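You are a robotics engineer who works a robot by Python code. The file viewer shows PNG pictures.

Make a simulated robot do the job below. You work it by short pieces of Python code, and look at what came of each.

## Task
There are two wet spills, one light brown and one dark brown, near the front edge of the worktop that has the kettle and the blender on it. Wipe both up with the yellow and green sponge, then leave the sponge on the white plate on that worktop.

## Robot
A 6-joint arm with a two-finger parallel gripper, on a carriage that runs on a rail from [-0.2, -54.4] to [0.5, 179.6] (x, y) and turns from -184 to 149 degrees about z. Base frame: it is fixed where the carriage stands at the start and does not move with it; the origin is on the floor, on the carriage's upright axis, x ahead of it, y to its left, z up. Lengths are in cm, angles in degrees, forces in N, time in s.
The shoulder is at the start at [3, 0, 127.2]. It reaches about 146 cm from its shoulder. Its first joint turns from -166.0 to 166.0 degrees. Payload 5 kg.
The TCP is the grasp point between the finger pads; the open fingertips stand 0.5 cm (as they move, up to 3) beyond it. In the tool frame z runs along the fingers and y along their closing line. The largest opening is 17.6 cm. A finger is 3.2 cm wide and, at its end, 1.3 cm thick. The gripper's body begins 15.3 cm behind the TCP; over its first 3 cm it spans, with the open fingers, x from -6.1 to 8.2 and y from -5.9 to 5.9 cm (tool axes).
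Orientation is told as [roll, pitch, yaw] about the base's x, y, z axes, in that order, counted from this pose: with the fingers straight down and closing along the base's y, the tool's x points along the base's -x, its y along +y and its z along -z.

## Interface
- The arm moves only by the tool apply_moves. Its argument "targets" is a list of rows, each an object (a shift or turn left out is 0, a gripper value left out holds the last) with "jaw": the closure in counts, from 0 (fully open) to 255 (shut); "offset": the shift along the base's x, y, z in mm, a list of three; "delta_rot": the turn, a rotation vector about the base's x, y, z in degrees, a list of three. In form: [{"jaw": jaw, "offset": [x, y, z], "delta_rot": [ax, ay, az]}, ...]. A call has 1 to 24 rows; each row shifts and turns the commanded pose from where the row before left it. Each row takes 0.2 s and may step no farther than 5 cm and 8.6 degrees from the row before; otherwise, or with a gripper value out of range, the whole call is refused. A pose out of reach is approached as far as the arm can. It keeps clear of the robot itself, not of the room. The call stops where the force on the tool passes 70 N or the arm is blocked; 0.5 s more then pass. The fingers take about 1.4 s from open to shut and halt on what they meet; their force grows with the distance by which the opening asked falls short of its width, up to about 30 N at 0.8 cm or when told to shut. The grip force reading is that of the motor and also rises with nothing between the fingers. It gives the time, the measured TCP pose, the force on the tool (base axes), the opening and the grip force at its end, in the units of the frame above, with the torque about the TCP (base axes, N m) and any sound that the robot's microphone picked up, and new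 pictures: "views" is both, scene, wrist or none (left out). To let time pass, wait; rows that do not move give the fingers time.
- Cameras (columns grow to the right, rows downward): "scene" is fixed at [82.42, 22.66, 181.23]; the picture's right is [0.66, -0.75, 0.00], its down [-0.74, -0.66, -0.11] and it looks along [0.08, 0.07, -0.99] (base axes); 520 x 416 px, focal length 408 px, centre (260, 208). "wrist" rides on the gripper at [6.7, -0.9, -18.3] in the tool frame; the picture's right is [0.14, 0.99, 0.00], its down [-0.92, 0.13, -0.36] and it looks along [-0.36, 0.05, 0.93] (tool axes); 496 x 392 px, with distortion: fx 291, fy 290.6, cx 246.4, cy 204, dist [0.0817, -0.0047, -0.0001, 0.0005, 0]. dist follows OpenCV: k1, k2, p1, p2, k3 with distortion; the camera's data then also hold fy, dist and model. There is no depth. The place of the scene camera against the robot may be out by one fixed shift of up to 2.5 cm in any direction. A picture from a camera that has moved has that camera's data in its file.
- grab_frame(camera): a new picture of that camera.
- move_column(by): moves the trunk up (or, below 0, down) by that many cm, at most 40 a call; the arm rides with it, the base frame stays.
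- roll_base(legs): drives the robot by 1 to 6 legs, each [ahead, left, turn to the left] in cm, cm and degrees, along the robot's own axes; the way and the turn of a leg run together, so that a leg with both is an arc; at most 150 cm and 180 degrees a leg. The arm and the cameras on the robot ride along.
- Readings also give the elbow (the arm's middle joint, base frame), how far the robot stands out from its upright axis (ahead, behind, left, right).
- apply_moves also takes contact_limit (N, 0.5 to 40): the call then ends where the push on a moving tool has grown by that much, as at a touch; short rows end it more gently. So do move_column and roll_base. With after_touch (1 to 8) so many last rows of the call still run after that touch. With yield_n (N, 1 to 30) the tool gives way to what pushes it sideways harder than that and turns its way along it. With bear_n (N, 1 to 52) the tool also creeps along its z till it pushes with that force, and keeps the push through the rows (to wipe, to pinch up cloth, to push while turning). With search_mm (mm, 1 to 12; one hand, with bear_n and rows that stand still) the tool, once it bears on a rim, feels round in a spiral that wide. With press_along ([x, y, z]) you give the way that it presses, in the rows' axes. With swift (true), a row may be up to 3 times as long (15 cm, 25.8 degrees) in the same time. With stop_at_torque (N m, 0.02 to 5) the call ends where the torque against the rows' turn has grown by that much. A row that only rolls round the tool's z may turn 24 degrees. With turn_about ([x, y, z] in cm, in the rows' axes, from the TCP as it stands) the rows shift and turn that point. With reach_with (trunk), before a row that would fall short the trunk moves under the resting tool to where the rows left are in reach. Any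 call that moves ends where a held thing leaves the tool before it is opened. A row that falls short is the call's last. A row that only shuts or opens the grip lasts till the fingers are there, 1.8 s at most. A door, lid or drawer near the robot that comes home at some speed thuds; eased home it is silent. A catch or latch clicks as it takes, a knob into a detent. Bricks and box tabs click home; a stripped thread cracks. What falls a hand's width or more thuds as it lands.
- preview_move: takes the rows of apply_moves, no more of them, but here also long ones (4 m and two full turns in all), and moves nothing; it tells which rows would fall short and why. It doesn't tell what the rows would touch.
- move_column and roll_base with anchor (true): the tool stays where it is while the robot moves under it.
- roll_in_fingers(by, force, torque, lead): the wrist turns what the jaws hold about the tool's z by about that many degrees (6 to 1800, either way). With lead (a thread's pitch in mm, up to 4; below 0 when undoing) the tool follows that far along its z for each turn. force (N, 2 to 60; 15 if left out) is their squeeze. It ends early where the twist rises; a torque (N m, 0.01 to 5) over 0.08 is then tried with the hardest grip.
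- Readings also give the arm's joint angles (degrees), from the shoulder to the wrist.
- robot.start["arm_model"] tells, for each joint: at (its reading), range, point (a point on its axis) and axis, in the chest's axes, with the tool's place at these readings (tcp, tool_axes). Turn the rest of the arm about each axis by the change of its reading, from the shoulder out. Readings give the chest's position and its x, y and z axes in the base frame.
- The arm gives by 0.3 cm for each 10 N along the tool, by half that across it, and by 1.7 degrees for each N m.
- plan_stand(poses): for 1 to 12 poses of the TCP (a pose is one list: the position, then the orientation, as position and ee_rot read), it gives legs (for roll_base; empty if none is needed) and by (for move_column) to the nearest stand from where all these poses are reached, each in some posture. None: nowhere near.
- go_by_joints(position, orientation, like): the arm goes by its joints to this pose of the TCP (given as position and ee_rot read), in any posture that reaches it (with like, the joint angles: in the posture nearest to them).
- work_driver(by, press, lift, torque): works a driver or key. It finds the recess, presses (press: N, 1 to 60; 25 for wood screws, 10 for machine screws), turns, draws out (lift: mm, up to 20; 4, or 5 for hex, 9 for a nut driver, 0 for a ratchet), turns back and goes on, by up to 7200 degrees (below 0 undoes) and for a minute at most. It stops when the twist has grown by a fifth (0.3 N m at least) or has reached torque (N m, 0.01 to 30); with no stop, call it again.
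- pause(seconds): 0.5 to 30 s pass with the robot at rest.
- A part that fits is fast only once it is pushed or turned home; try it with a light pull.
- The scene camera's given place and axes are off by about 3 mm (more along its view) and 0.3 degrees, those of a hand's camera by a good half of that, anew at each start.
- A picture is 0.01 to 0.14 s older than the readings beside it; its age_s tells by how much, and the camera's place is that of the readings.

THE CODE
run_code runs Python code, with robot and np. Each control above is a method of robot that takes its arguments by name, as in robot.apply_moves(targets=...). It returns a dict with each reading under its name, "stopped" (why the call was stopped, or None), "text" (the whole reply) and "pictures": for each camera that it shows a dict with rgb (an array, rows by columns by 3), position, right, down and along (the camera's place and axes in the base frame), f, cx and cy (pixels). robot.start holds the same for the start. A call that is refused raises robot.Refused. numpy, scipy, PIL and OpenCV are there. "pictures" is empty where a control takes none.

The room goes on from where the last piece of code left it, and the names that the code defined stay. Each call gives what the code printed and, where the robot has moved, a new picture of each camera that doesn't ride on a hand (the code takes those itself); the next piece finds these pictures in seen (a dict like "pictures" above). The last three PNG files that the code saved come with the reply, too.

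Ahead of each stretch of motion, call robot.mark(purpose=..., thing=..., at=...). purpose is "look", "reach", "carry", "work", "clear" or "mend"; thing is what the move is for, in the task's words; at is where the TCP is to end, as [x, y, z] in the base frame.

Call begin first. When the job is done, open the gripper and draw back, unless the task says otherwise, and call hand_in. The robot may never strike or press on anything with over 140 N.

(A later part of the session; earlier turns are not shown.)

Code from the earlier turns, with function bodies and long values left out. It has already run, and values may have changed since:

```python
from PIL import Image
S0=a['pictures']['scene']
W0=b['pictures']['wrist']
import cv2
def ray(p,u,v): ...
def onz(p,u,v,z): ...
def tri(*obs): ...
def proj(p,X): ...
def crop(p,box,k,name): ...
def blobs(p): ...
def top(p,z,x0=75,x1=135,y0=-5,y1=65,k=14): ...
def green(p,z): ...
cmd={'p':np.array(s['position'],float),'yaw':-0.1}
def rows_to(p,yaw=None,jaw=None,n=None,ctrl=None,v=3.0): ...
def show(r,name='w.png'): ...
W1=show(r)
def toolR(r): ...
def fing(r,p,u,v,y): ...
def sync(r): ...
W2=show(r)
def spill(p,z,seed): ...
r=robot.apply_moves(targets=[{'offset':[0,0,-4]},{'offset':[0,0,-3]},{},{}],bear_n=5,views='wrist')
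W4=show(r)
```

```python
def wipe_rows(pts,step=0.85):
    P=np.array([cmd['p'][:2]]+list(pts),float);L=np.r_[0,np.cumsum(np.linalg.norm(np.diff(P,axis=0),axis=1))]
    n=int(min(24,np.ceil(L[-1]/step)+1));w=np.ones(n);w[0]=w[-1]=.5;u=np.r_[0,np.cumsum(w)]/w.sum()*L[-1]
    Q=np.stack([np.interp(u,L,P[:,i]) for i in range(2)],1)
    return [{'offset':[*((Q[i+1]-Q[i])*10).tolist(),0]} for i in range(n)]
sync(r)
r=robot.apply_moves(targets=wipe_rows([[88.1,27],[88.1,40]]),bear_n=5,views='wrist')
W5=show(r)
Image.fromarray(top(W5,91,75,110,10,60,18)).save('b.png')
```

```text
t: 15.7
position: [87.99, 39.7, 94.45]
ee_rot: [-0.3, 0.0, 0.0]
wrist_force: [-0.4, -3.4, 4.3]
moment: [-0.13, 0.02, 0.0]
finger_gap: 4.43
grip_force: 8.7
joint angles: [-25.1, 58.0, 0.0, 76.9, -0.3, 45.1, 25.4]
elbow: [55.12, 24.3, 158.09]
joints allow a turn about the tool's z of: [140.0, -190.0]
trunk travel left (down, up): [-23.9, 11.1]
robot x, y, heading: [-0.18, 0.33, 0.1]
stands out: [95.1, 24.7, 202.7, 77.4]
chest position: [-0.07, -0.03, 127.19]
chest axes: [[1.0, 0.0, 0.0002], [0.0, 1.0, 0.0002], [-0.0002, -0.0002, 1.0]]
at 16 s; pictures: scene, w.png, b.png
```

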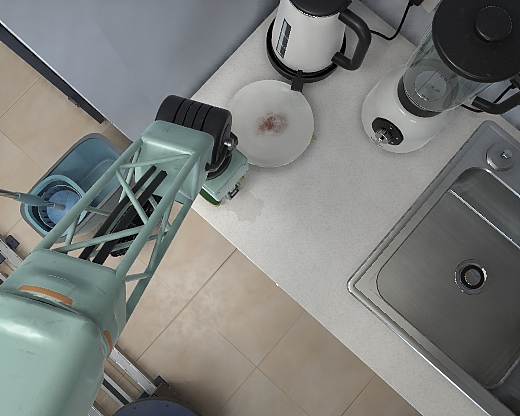

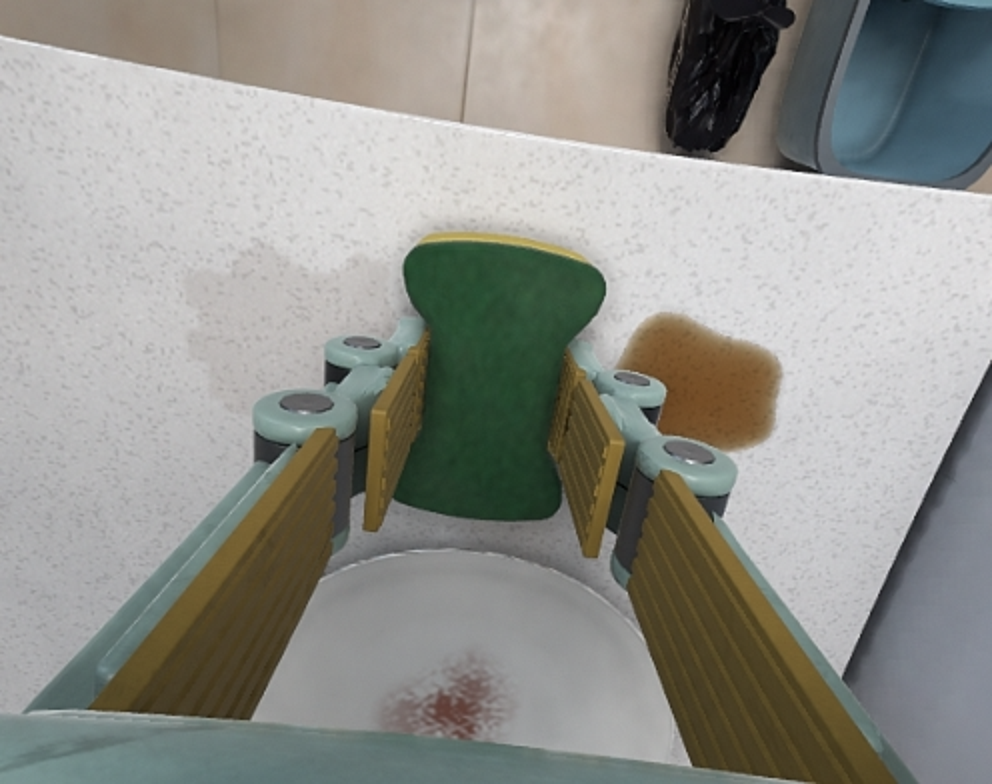

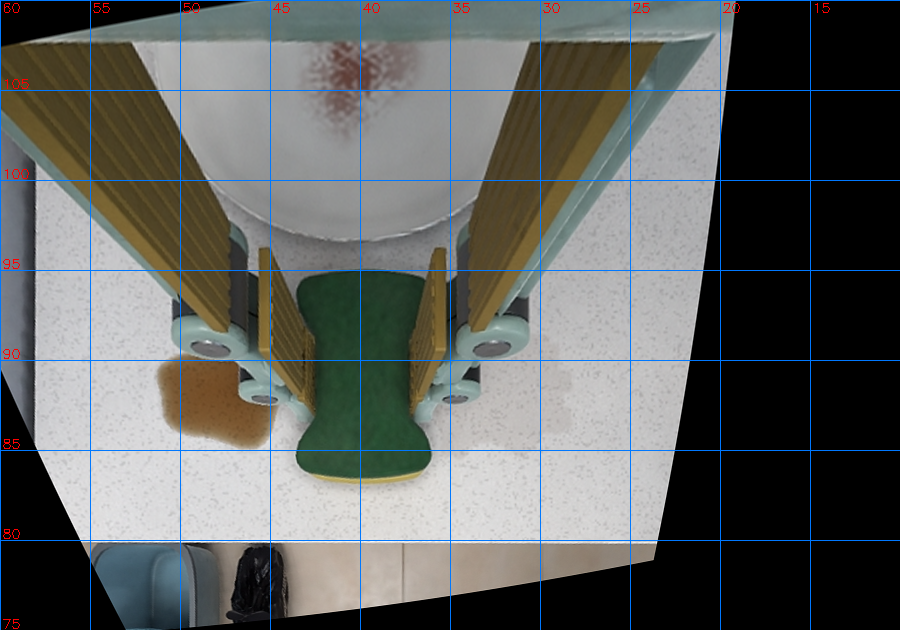

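```python
S5=seen['scene']
# tall unit's near vertical edge
for p,pts in ((S0,[(140,148),(3,43)]),(W0,[(336,262),(404,390)]),(W0,[(283,160),(318,238)])):
    for u,v in pts:
        o,d=ray(p,u,v);print(o[:2],np.degrees(np.arctan2(d[1],d[0])).round(2),'at y58.5',(o+d*(58.5-o[1])/d[1]).round(1),'at x82.2',(o+d*(82.2-o[0])/d[0]).round(1))
k=6;box=(110,70,270,220)
im=np.array(Image.fromarray(S5['rgb']).crop(box).resize((160*k,150*k),Image.BICUBIC))
def dr(X,c):
    q=(proj(S5,X)+.5-box[:2])*k;cv2.circle(im,(int(q[0]),int(q[1])),2,c,-1)
P=np.array(r['position'])+[.4,.3,0]
dr(P+[0,0,33.3],(255,0,0))
for dy,c in((5,(0,255,0)),(7,(255,255,0)),(9,(255,0,0))):
    for dx in np.arange(-8,8,.5):dr(P+[dx,dy,33.3],c)
Image.fromarray(im).save('a.png')
for u,v in[(735,465),(253,425)]:
    for y in (5,5.5,6):print(fing(r,W5,u,v,y if u>500 else -y))
```

```text
[82.42 22.66] 90.08 at y58.5 [82.4 58.5 92. ] at x82.2 [  82.2  189.  -232.9]
[82.42 22.66] 92.2 at y58.5 [ 81.   58.5 139.5] at x82.2 [ 82.2  28.4 174.6]
[55.01 37.91] 37.09 at y58.5 [82.2 58.5 91.1] at x82.2 [82.2 58.5 91.2]
[55.01 37.91] 36.95 at y58.5 [ 82.4  58.5 115.2] at x82.2 [ 82.2  58.4 115.3]
[55.01 37.91] 37.41 at y58.5 [81.9 58.5  6.7] at x82.2 [82.2 58.7  5.4]
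[55.01 37.91] 35.4 at y58.5 [84.  58.5 78.4] at x82.2 [82.2 57.2 82.1]
[ 1.75  5.   -7.32]
[ 1.33  5.5  -6.37]
[ 0.91  6.   -5.42]
[ 1.27 -5.   -7.29]
[ 0.64 -5.5  -5.96]
[-0.   -6.   -4.63]
at 16 s; pictures: a.png
```

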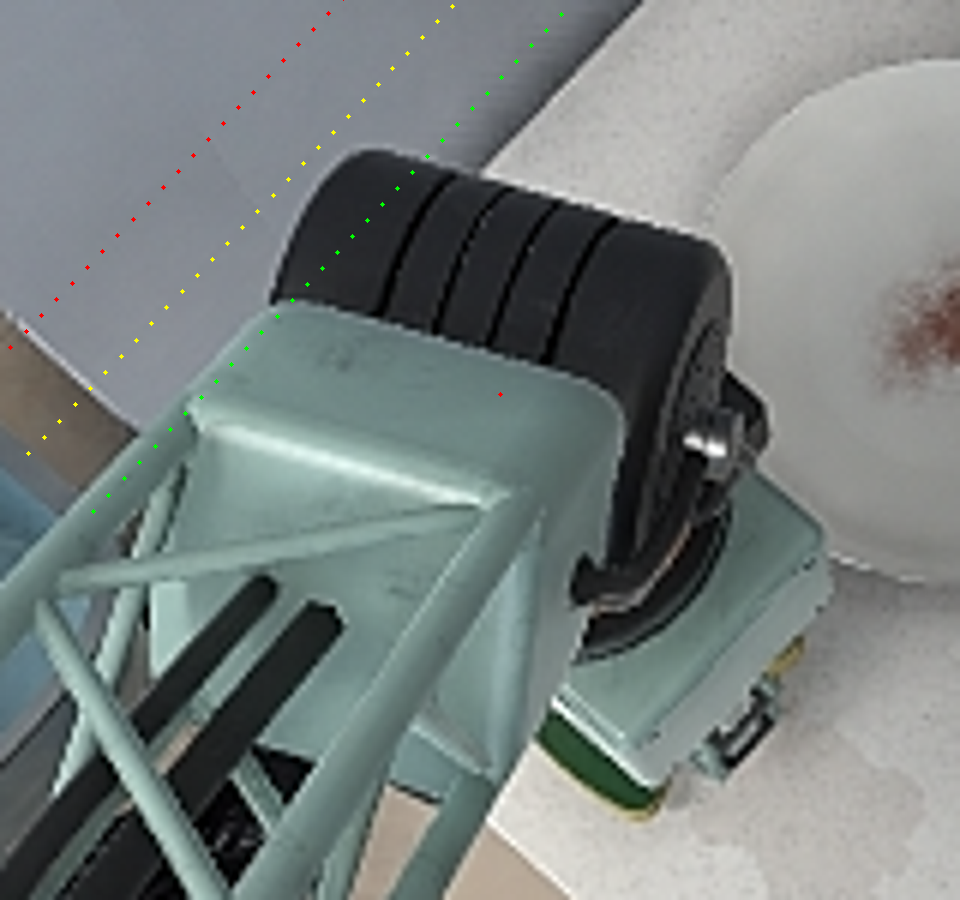

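```python
sync(r)
robot.mark(purpose='work',thing='dark brown spill',at=[88.1,50.5,94.4])
r=robot.apply_moves(targets=wipe_rows([[88.1,49.8],[88.7,50.5],[90.2,50.5],[86.3,50.5]],step=.8),bear_n=5,views='both')
print(r['position'],r['wrist_force'],r['stopped'],r['finger_gap']);crop(r['pictures']['scene'],(60,30,330,260),4,'a.png');W6=r['pictures']['wrist']
if not r['stopped']:
    sync(r)
    r=robot.apply_moves(targets=wipe_rows([[87.6,50.4],[88.1,49.6],[88.1,38.5]],step=.85),bear_n=5,views='wrist')
    W7=show(r)
    Image.fromarray(top(W7,91,75,110,10,60,18)).save('b.png')
```

```text
[86.45, 50.62, 94.41] [3.8, -1.2, 6.3] None 4.43
t: 24.4
position: [87.92, 38.7, 94.42]
ee_rot: [0.2, -0.1, 0.2]
wrist_force: [-0.6, 2.2, 5.8]
moment: [0.12, 0.03, 0.04]
finger_gap: 4.43
grip_force: 8.5
joint angles: [-24.3, 57.5, 0.0, 78.3, 0.3, 44.0, 24.0]
elbow: [55.27, 23.38, 158.35]
joints allow a turn about the tool's z of: [140.0, -190.0]
trunk travel left (down, up): [-23.9, 11.1]
robot x, y, heading: [-0.18, 0.33, 0.1]
stands out: [95.0, 24.7, 202.7, 77.4]
chest position: [-0.05, -0.0, 127.19]
chest axes: [[1.0, 0.0, 0.0001], [0.0, 1.0, 0.0], [-0.0001, 0.0, 1.0]]
at 24 s; pictures: scene, a.png, w.png, b.png
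```

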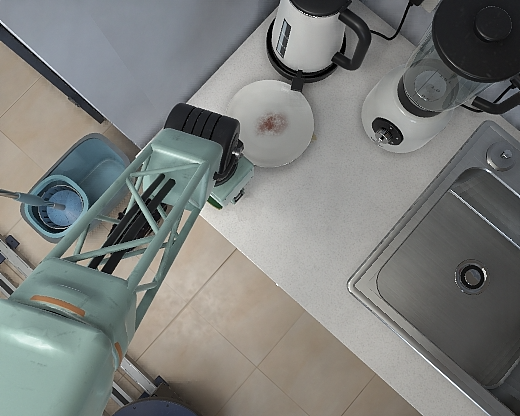

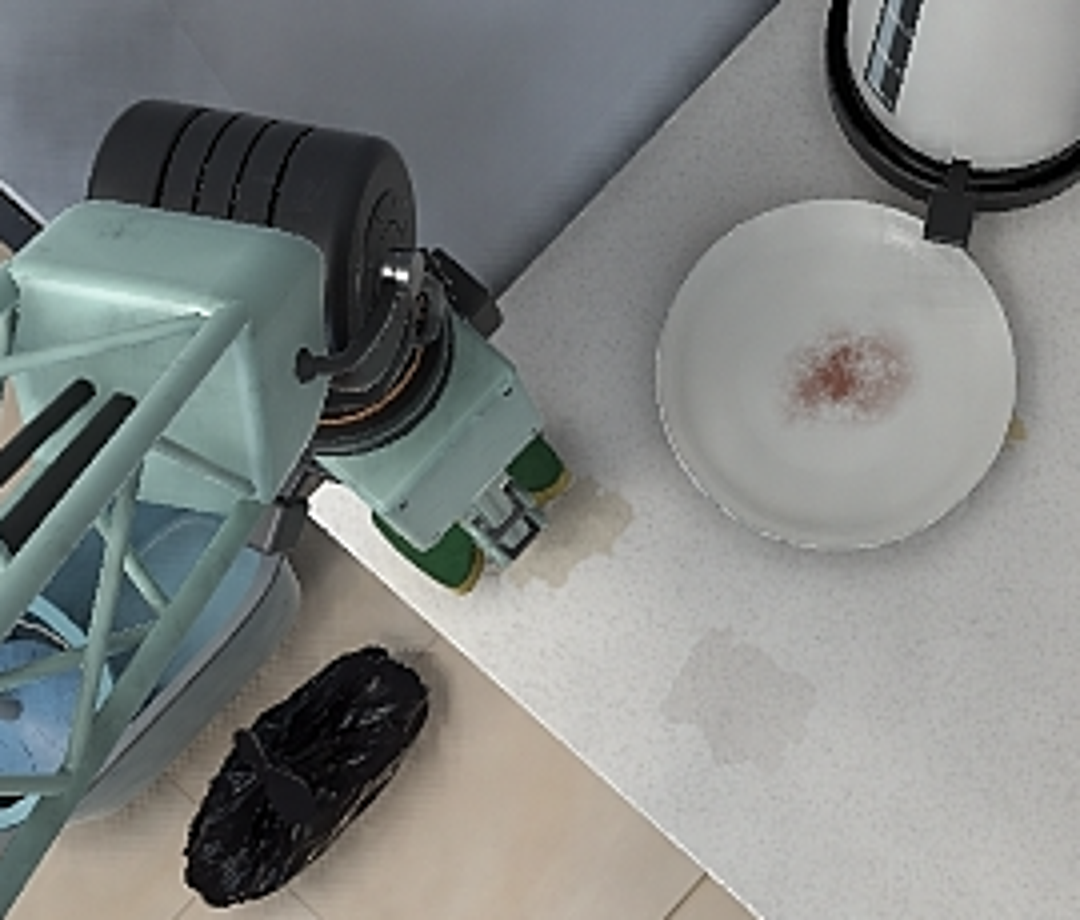

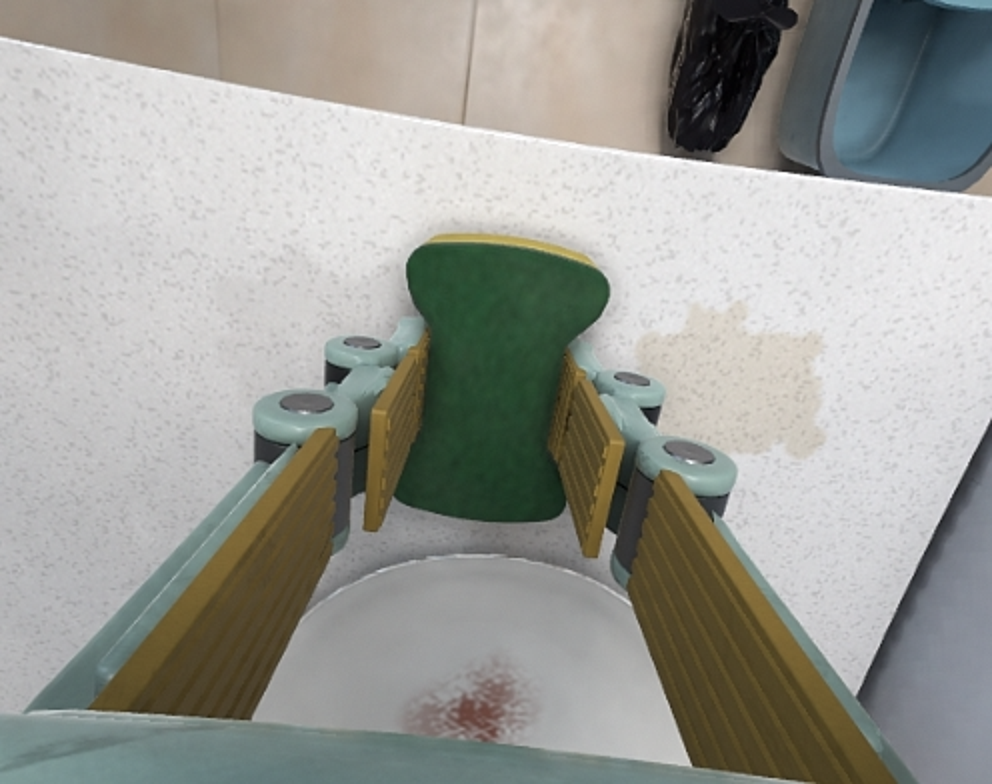

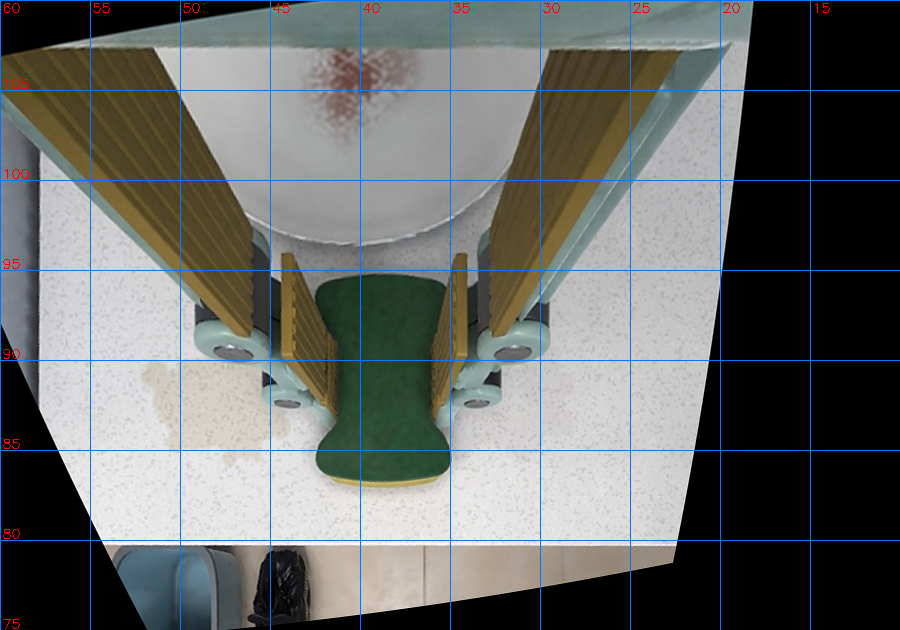

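```python
sync(r)
robot.mark(purpose='work',thing='light brown spill',at=[88.1,25.5,94.4])
r=robot.apply_moves(targets=wipe_rows([[88.1,37],[88.1,25.3]],step=.9),bear_n=5,views='both')
W8=show(r);S8=r['pictures']['scene']
crop(S8,(130,100,330,260),5,'a.png')
```

```text
t: 28.0
position: [88.12, 25.32, 94.47]
ee_rot: [0.5, -0.3, -0.1]
wrist_force: [-0.1, 3.3, 5.2]
moment: [0.1, 0.01, -0.02]
finger_gap: 4.43
grip_force: 8.8
joint angles: [-16.4, 54.5, 0.0, 86.3, 0.5, 39.0, 16.0]
elbow: [56.56, 15.61, 161.23]
joints allow a turn about the tool's z of: [150.0, -190.0]
trunk travel left (down, up): [-23.9, 11.1]
robot x, y, heading: [-0.18, 0.33, 0.1]
stands out: [94.8, 24.7, 202.7, 77.4]
chest position: [-0.06, 0.01, 127.19]
chest axes: [[1.0, 0.0, 0.0001], [0.0, 1.0, -0.0001], [-0.0001, 0.0001, 1.0]]
at 28 s; pictures: scene, w.png, a.png
```

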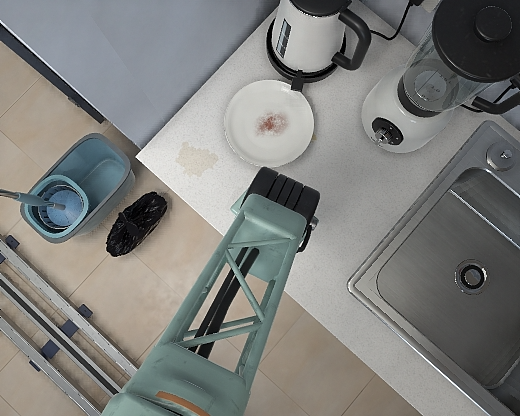

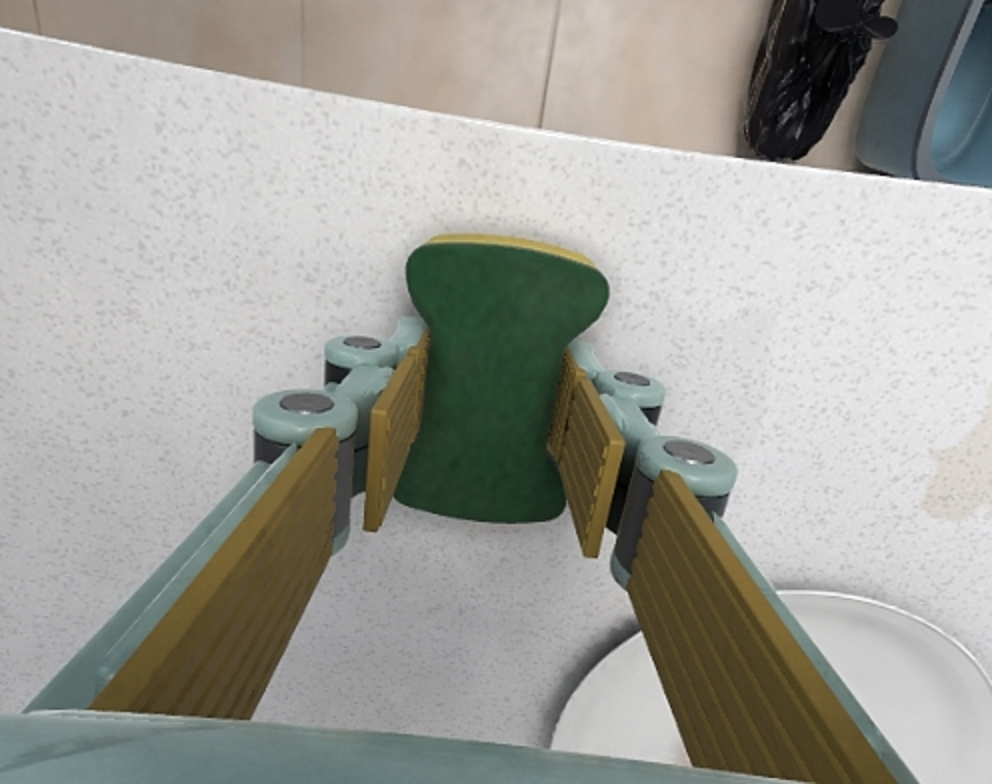

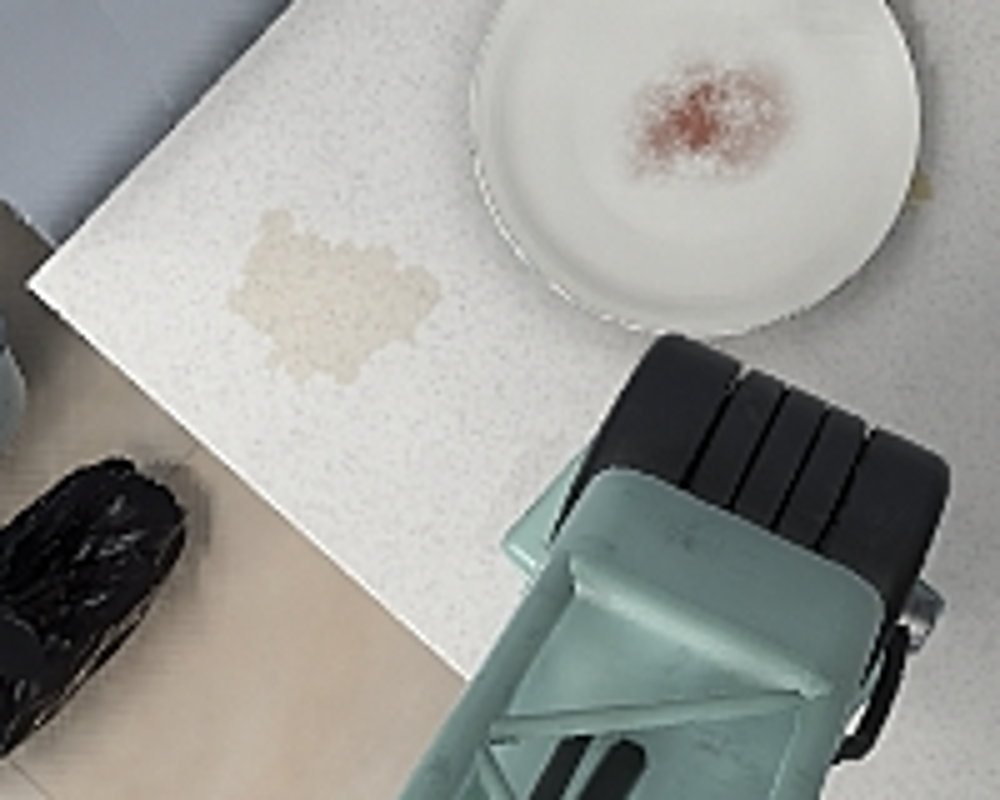

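```python
def tint(p):
    a=p['rgb'].astype(float);i=a[154:166,188:202].mean((0,1));o=(a[178:186,204:214].mean((0,1))+a[130:138,172:182].mean((0,1)))/2
    return (i/o).round(3)
print(tint(S0),tint(S8),tint(seen['scene']))
r=robot.pause(seconds=4)
g=robot.grab_frame(camera='scene');S9=g['pictures']['scene'];print(r['t'],tint(S9),r['wrist_force'])
crop(S9,(130,100,330,260),5,'a.png')
```

```text
[0.533 0.346 0.173] [0.982 0.959 0.918] [0.982 0.959 0.919]
32.0 [0.993 0.978 0.948] [0.8, 2.5, 4.8]
at 32 s; pictures: scene, a.png
```

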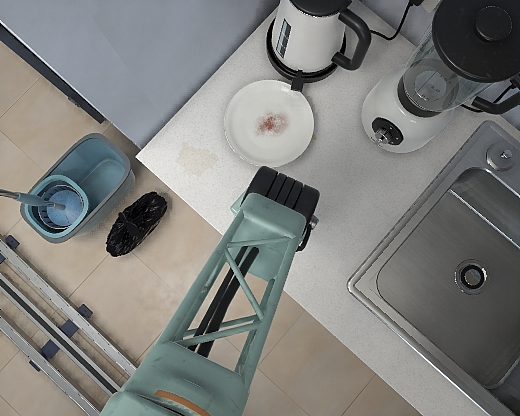

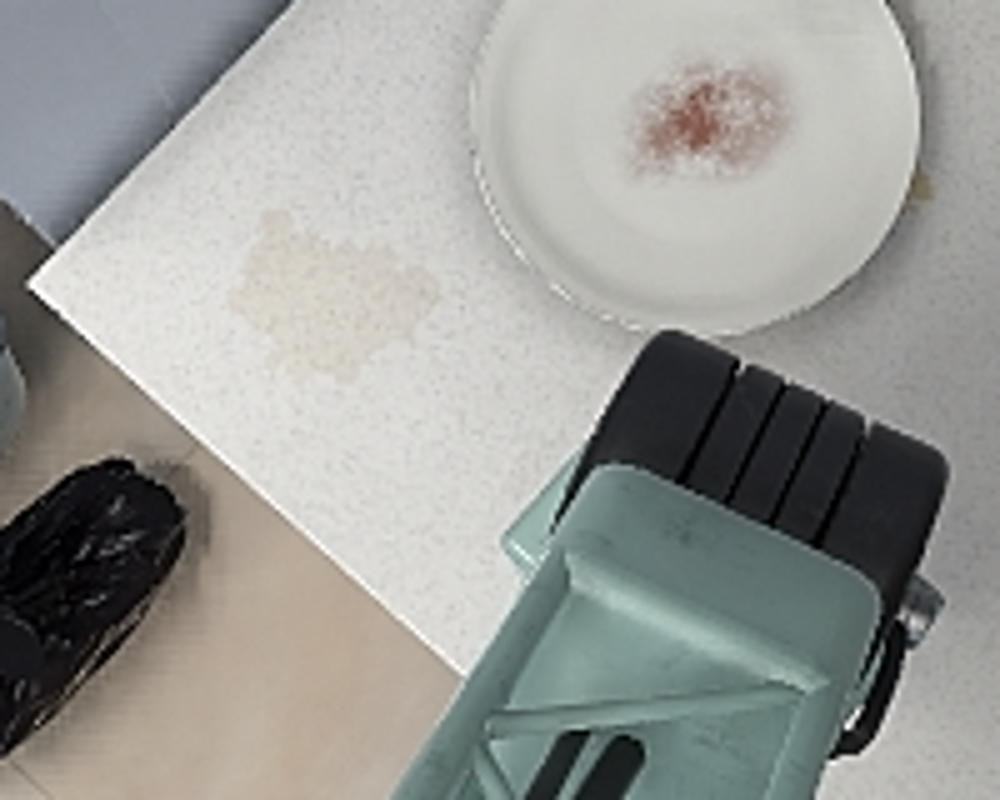

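```python
r=robot.pause(seconds=7)
S9=robot.grab_frame(camera='scene')['pictures']['scene'];W9=robot.grab_frame(camera='wrist')['pictures']['wrist'];print(r['t'],tint(S9),r['position'],r['ee_rot'])
crop(S9,(130,100,330,260),5,'a.png')
def chroma(im):
    a=cv2.GaussianBlur(im.astype(np.float32),(0,0),1);return np.clip(128+(a[...,0]-a[...,2])*10,0,255).astype(np.uint8)
Image.fromarray(np.vstack([chroma(top(S9,90.2,75,100,10,60,18)),chroma(top(W9,91,75,100,10,60,18))])).save('b.png')
def circ(P):
    P=np.array(P)[:,:2];c=np.linalg.lstsq(np.c_[2*P,np.ones(len(P))],(P**2).sum(1),rcond=None)[0];return np.r_[c[:2],np.sqrt(c[2]+c[0]**2+c[1]**2)].round(2)
for z in (92.5,93,93.5,94):
    print(z,circ([onz(W0,u/2-.25,v/2-.25,z) for u,v in[(349,700),(368,657),(445,624),(520,655),(547,705),(535,742)]]),circ([onz(W7,u/2-.25,v/2-.25,z) for u,v in[(318,603),(380,568),(470,553),(560,572),(630,618)]]))
print('plate floor',tri((W0,449/2,692/2),(W7,478/2,714/2)))
```

```text
39.0 [1.01  1.004 0.988] [88.13, 25.32, 94.48] [0.1, 0.0, 0.1]
92.5 [105.68  40.3   10.1 ] [104.6  39.8   9.2]
93 [105.13  40.27   9.99] [104.02  39.74   8.98]
93.5 [104.57  40.25   9.88] [103.44  39.69   8.75]
94 [104.02  40.22   9.77] [102.86  39.64   8.52]
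plate floor (array([103.69,  40.21,  92.69]), [0.05, 0.05])
at 39 s; pictures: scene, a.png, b.png
```

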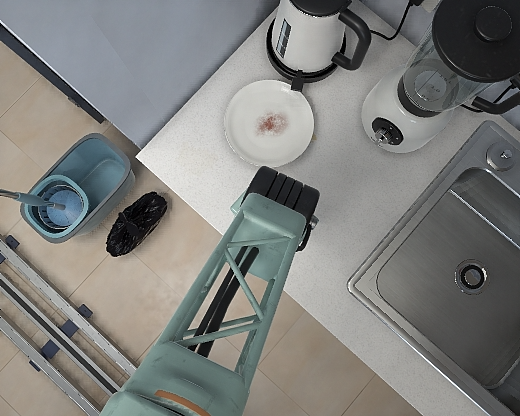

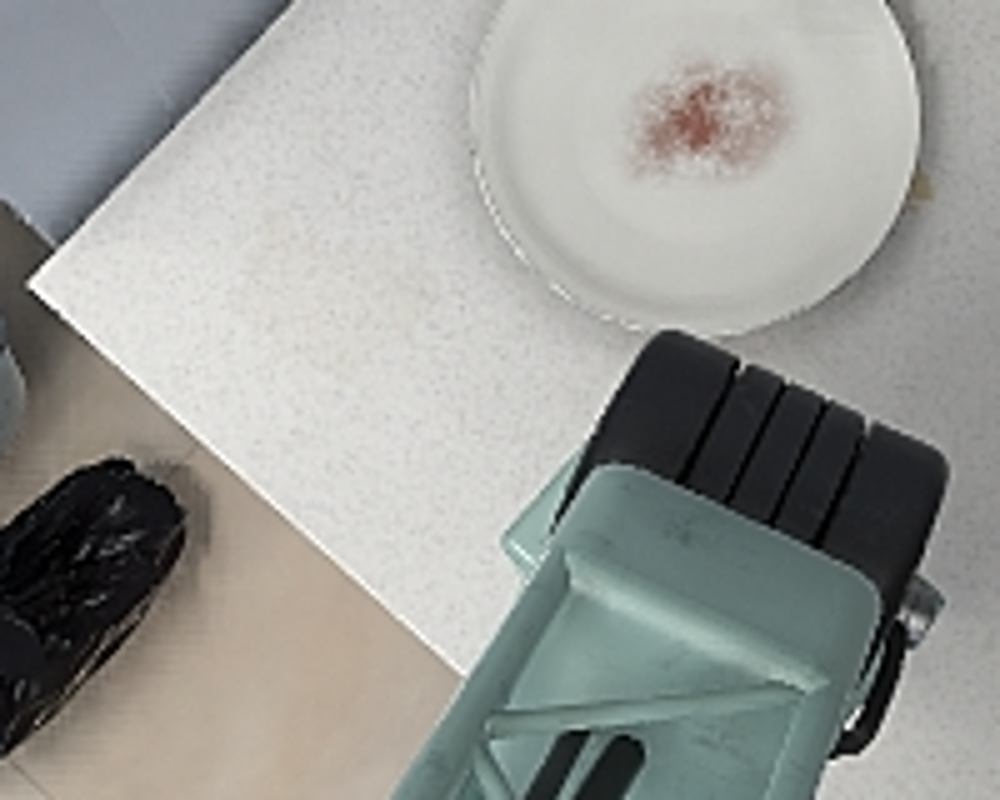

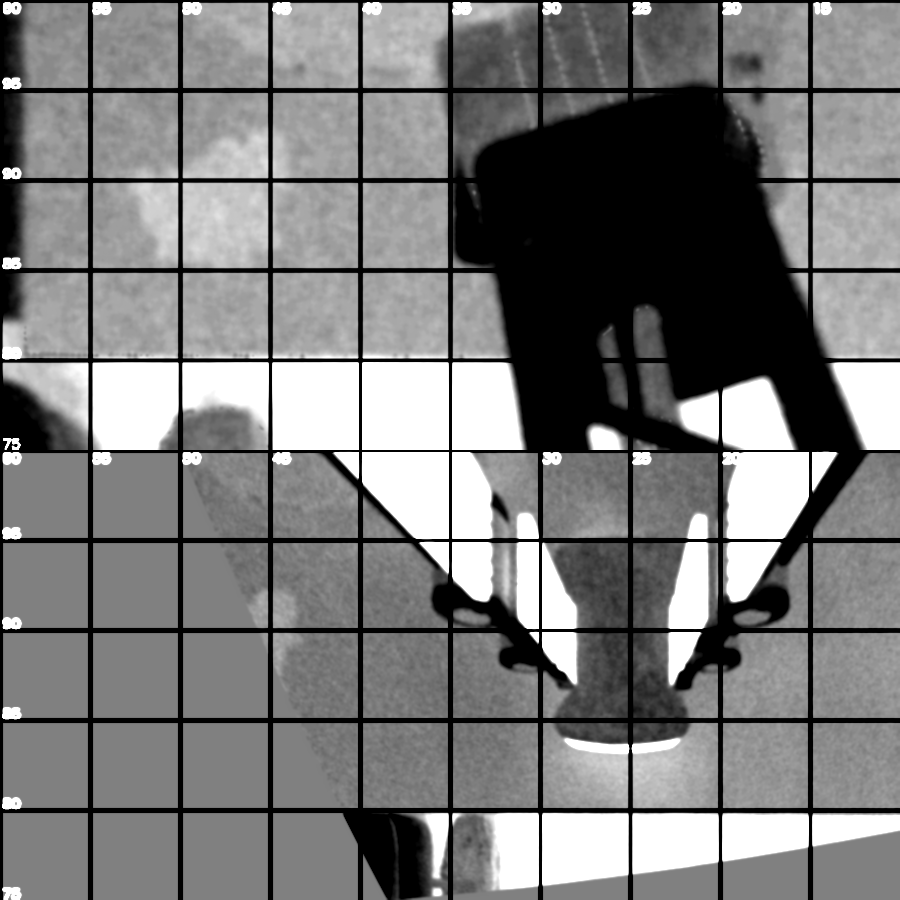

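```python
sync(r)
robot.mark(purpose='carry',thing='yellow and green sponge',at=[104.7,40.2,95.5])
r=robot.apply_moves(targets=rows_to([104.7,40.2,97.6],0,ctrl=[[88.3,25.5,104],[103,38.7,103]],n=14),views='both')
print(r['position'],r['wrist_force'],r['stopped']);W10=r['pictures']['wrist']
if not r['stopped']:
    r=robot.apply_moves(targets=[{'offset':[0,0,-3]}]*9,contact_limit=2,views='both')
W11=show(r)
```

```text
[104.88, 39.93, 97.39] [1.1, -0.1, 0.1] None
t: 44.5
position: [104.84, 39.91, 95.2]
ee_rot: [0.0, -0.1, 0.0]
wrist_force: [-0.3, -0.9, 1.2]
moment: [-0.01, -0.02, -0.01]
finger_gap: 4.41
grip_force: 8.3
joint angles: [-21.4, 74.0, 0.0, 36.3, 0.0, 69.6, 21.4]
elbow: [62.19, 23.3, 140.87]
joints allow a turn about the tool's z of: [150.0, -190.0]
trunk travel left (down, up): [-23.9, 11.1]
robot x, y, heading: [-0.18, 0.33, 0.1]
stands out: [110.9, 24.7, 202.7, 77.4]
chest position: [-0.05, -0.0, 127.19]
chest axes: [[1.0, 0.0, 0.0001], [0.0, 1.0, 0.0], [-0.0001, 0.0, 1.0]]
stopped in row 9: the force on the tool changed by as much as was asked; the commanded pose now lies on the row's line, as far along as the tool got
at 45 s; pictures: scene, w.png
```

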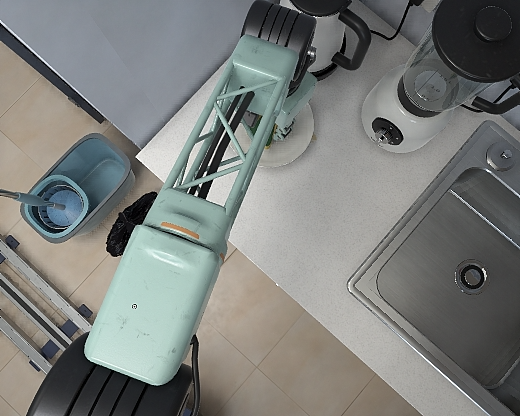

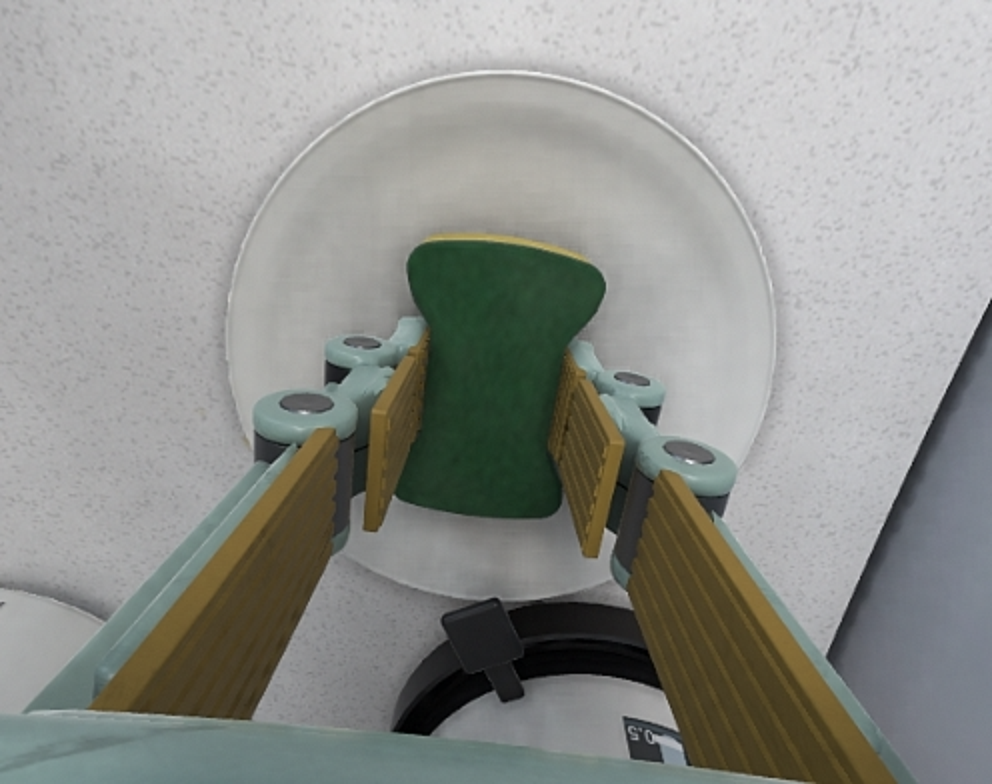

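```python
sync(r)
robot.mark(purpose='clear',thing='yellow and green sponge',at=[82,21,112])
R_=rows_to([82,21,112],0,ctrl=[[104.5,39.8,109],[99,36,112]],n=14)
for q in R_[7:]:q['jaw']=0
r=robot.apply_moves(targets=[{'jaw':120}]+R_,views='both')
W12=show(r);S12=r['pictures']['scene']
crop(S12,(130,40,400,260),4,'a.png')
Image.fromarray(np.vstack([chroma(top(S12,90.2,75,100,10,60,18)),chroma(top(W12,91,75,100,10,60,18))])).save('b.png')
```

```text
t: 48.6
position: [81.72, 21.18, 112.14]
ee_rot: [0.1, -0.2, 0.0]
wrist_force: [0.4, 0.2, 0.2]
moment: [0.02, -0.01, -0.01]
finger_gap: 17.51
grip_force: 0.1
joint angles: [-15.0, 39.1, 0.0, 94.7, 0.1, 46.0, 14.8]
elbow: [45.72, 11.45, 174.86]
joints allow a turn about the tool's z of: [150.0, -180.0]
trunk travel left (down, up): [-23.9, 11.1]
robot x, y, heading: [-0.18, 0.33, 0.1]
stands out: [88.4, 24.7, 202.7, 77.4]
chest position: [-0.05, -0.01, 127.19]
chest axes: [[1.0, 0.0, 0.0001], [0.0, 1.0, 0.0001], [-0.0001, -0.0001, 1.0]]
at 49 s; pictures: scene, w.png, a.png, b.png
```

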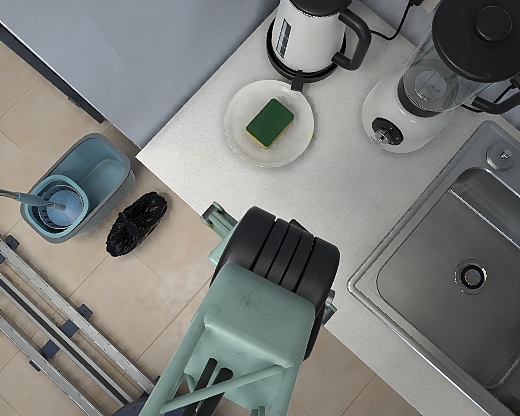

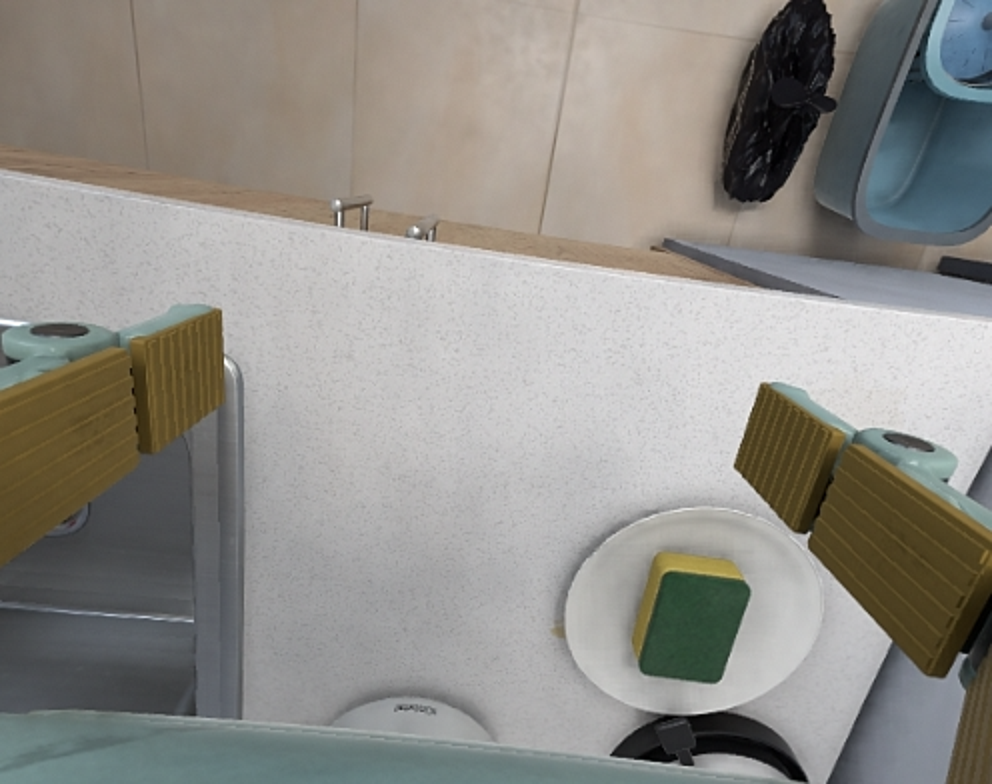

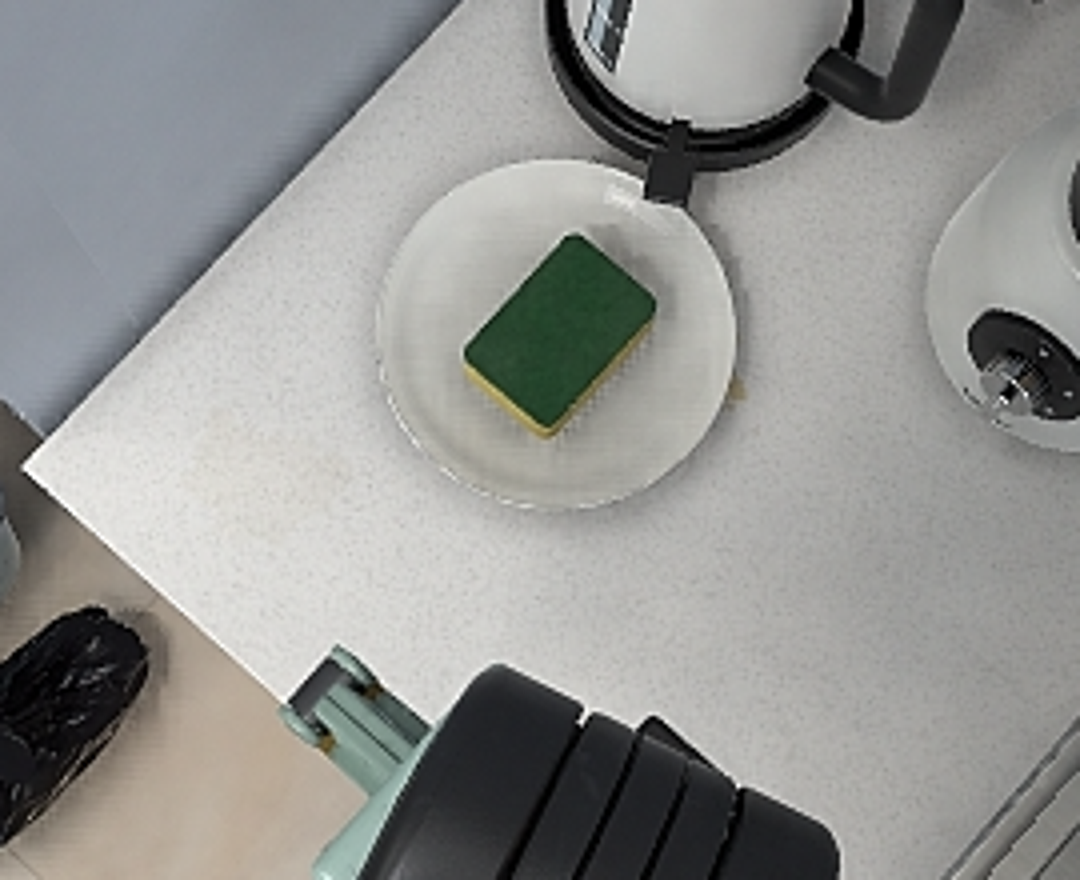

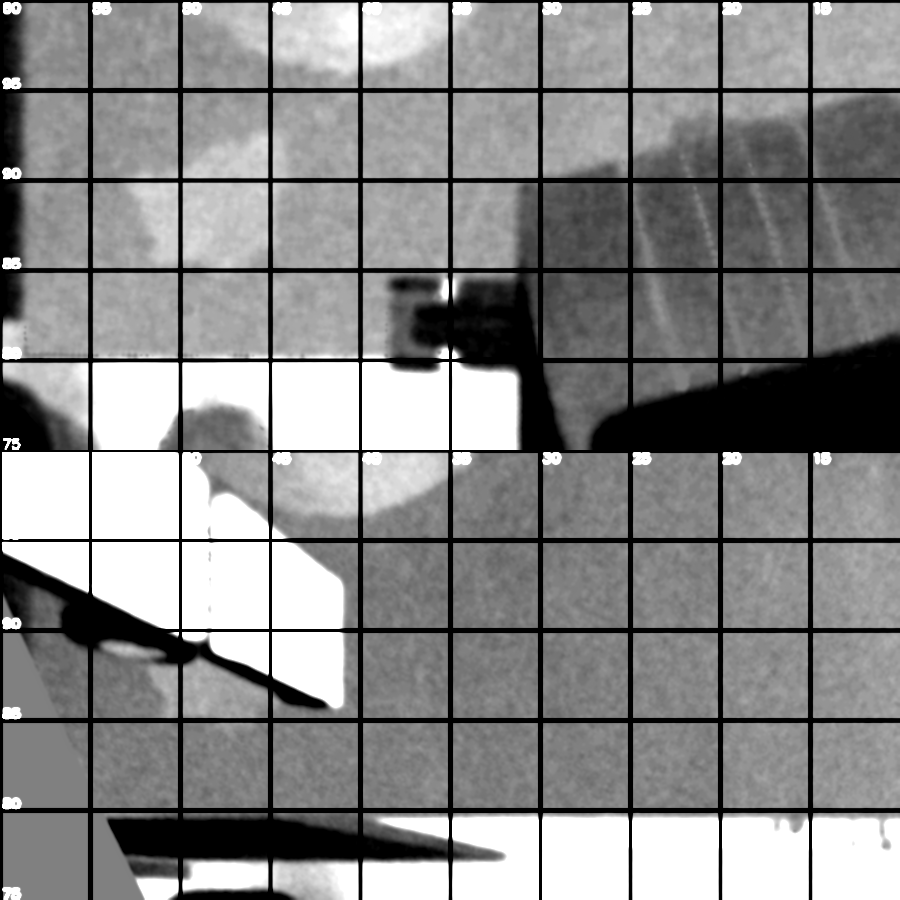

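```python
print(tint(S9),tint(S12))
r=robot.pause(seconds=10)
def avg(cam,n=6):
    ps=[robot.grab_frame(camera=cam)['pictures'][cam] for _ in range(n)];p=dict(ps[-1]);p['rgb']=np.mean([q['rgb'] for q in ps],0).astype(np.float32);return p
S13=avg('scene');W13=avg('wrist');print(r['t'],tint(S13))
def rb(p,x0,x1,y0,y1,z=91):
    X,Y=np.meshgrid(np.linspace(x0,x1,20),np.linspace(y0,y1,20));uv=proj(p,np.c_[X.ravel(),Y.ravel(),np.full(400,z)]).round().astype(int)
    c=p['rgb'][uv[1],uv[0]].astype(float).mean(0);return round((c[0]-c[2])/c[0]*100,2)
for n,p in (('W5',W5),('W7',W7),('W8',W8),('W9',W9),('W12',W12),('W13',W13)):
    print(n,'light',rb(p,85.6,87,30.5,33.5),'ref',rb(p,82.3,84,30.5,33.5))
for n,p in (('W7',W7),('W12',W12),('W13',W13)):
    print(n,'dark',rb(p,85.8,87,47.5,50),'ref',rb(p,82.3,83.7,47.5,50))
def ch2(p,o):
    a=cv2.GaussianBlur(p['rgb'],(0,0),1.2);return np.clip(128+(a[...,0]-a[...,2]-o)*25,0,255).astype(np.uint8)
Image.fromarray(ch2(S13,4)[100:260,130:330]).resize((1000,800),Image.BICUBIC).save('a.png')
Image.fromarray(ch2(W13,0)[120:280,280:496]).resize((1080,800),Image.BICUBIC).save('b.png')
```

```text
[1.01  1.004 0.988] [1.012 1.005 0.992]
58.6 [1.025 1.024 1.022]
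W5 light 2.8 ref 0.71
W7 light 1.5 ref 0.79
W8 light 0.1 ref -0.19
W9 light -0.27 ref -0.16
W12 light 0.03 ref -0.11
W13 light -0.05 ref -0.17
W7 dark 7.32 ref -0.46
W12 dark 1.81 ref -0.1
W13 dark -0.15 ref -0.07
at 59 s; pictures: scene, a.png, b.png
```

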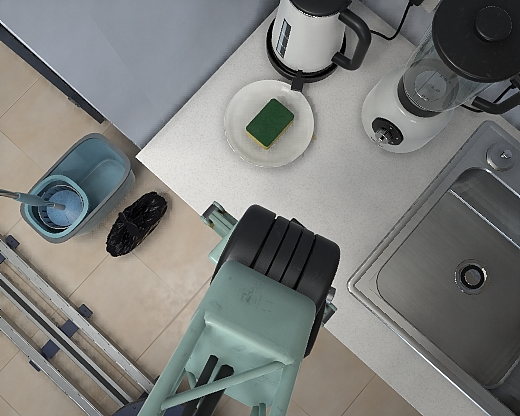

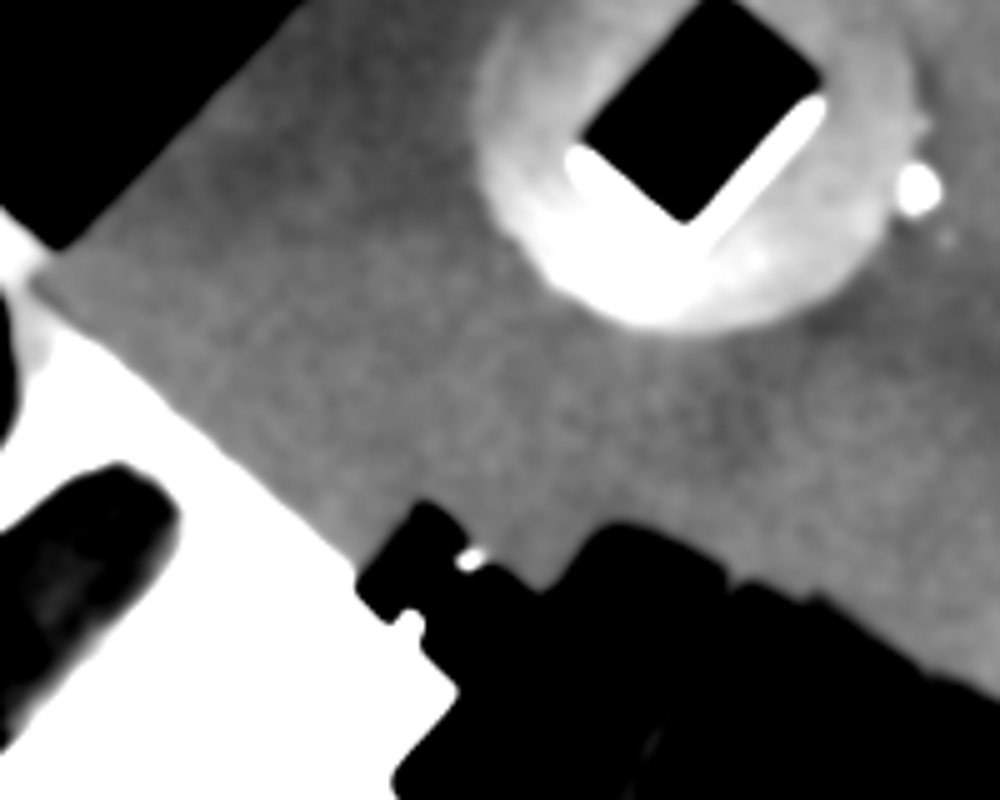

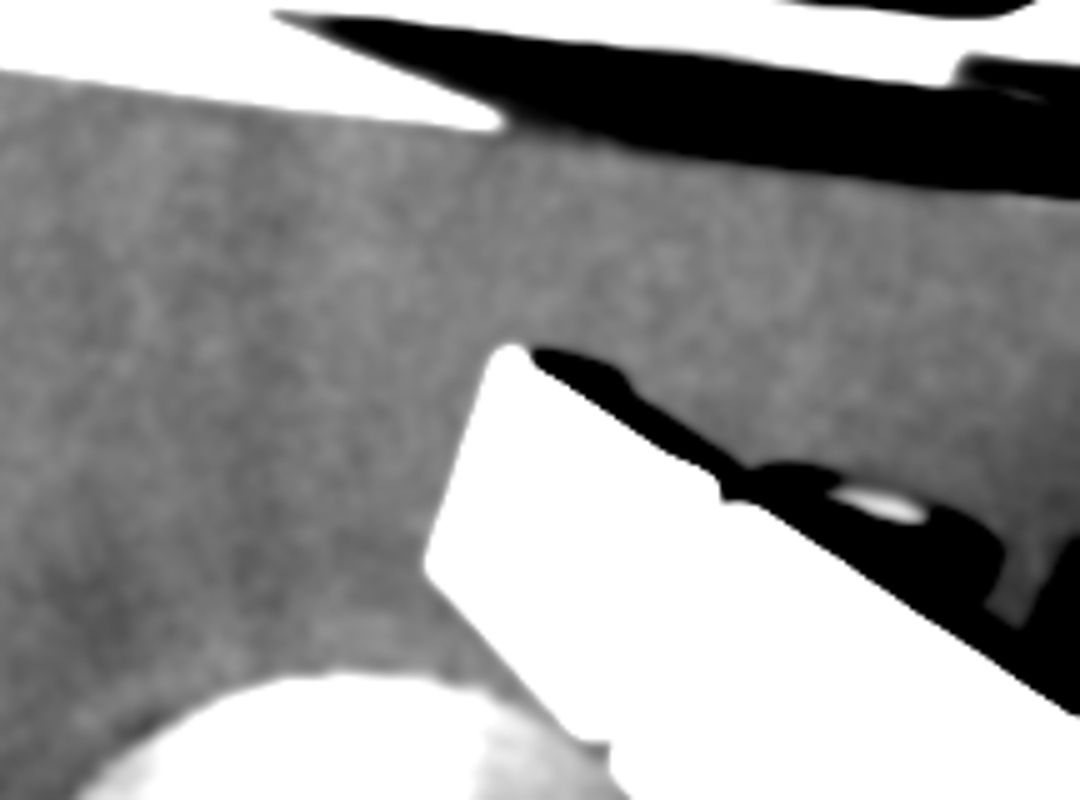

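Request:
hand_in()

```text
Handed in.
```

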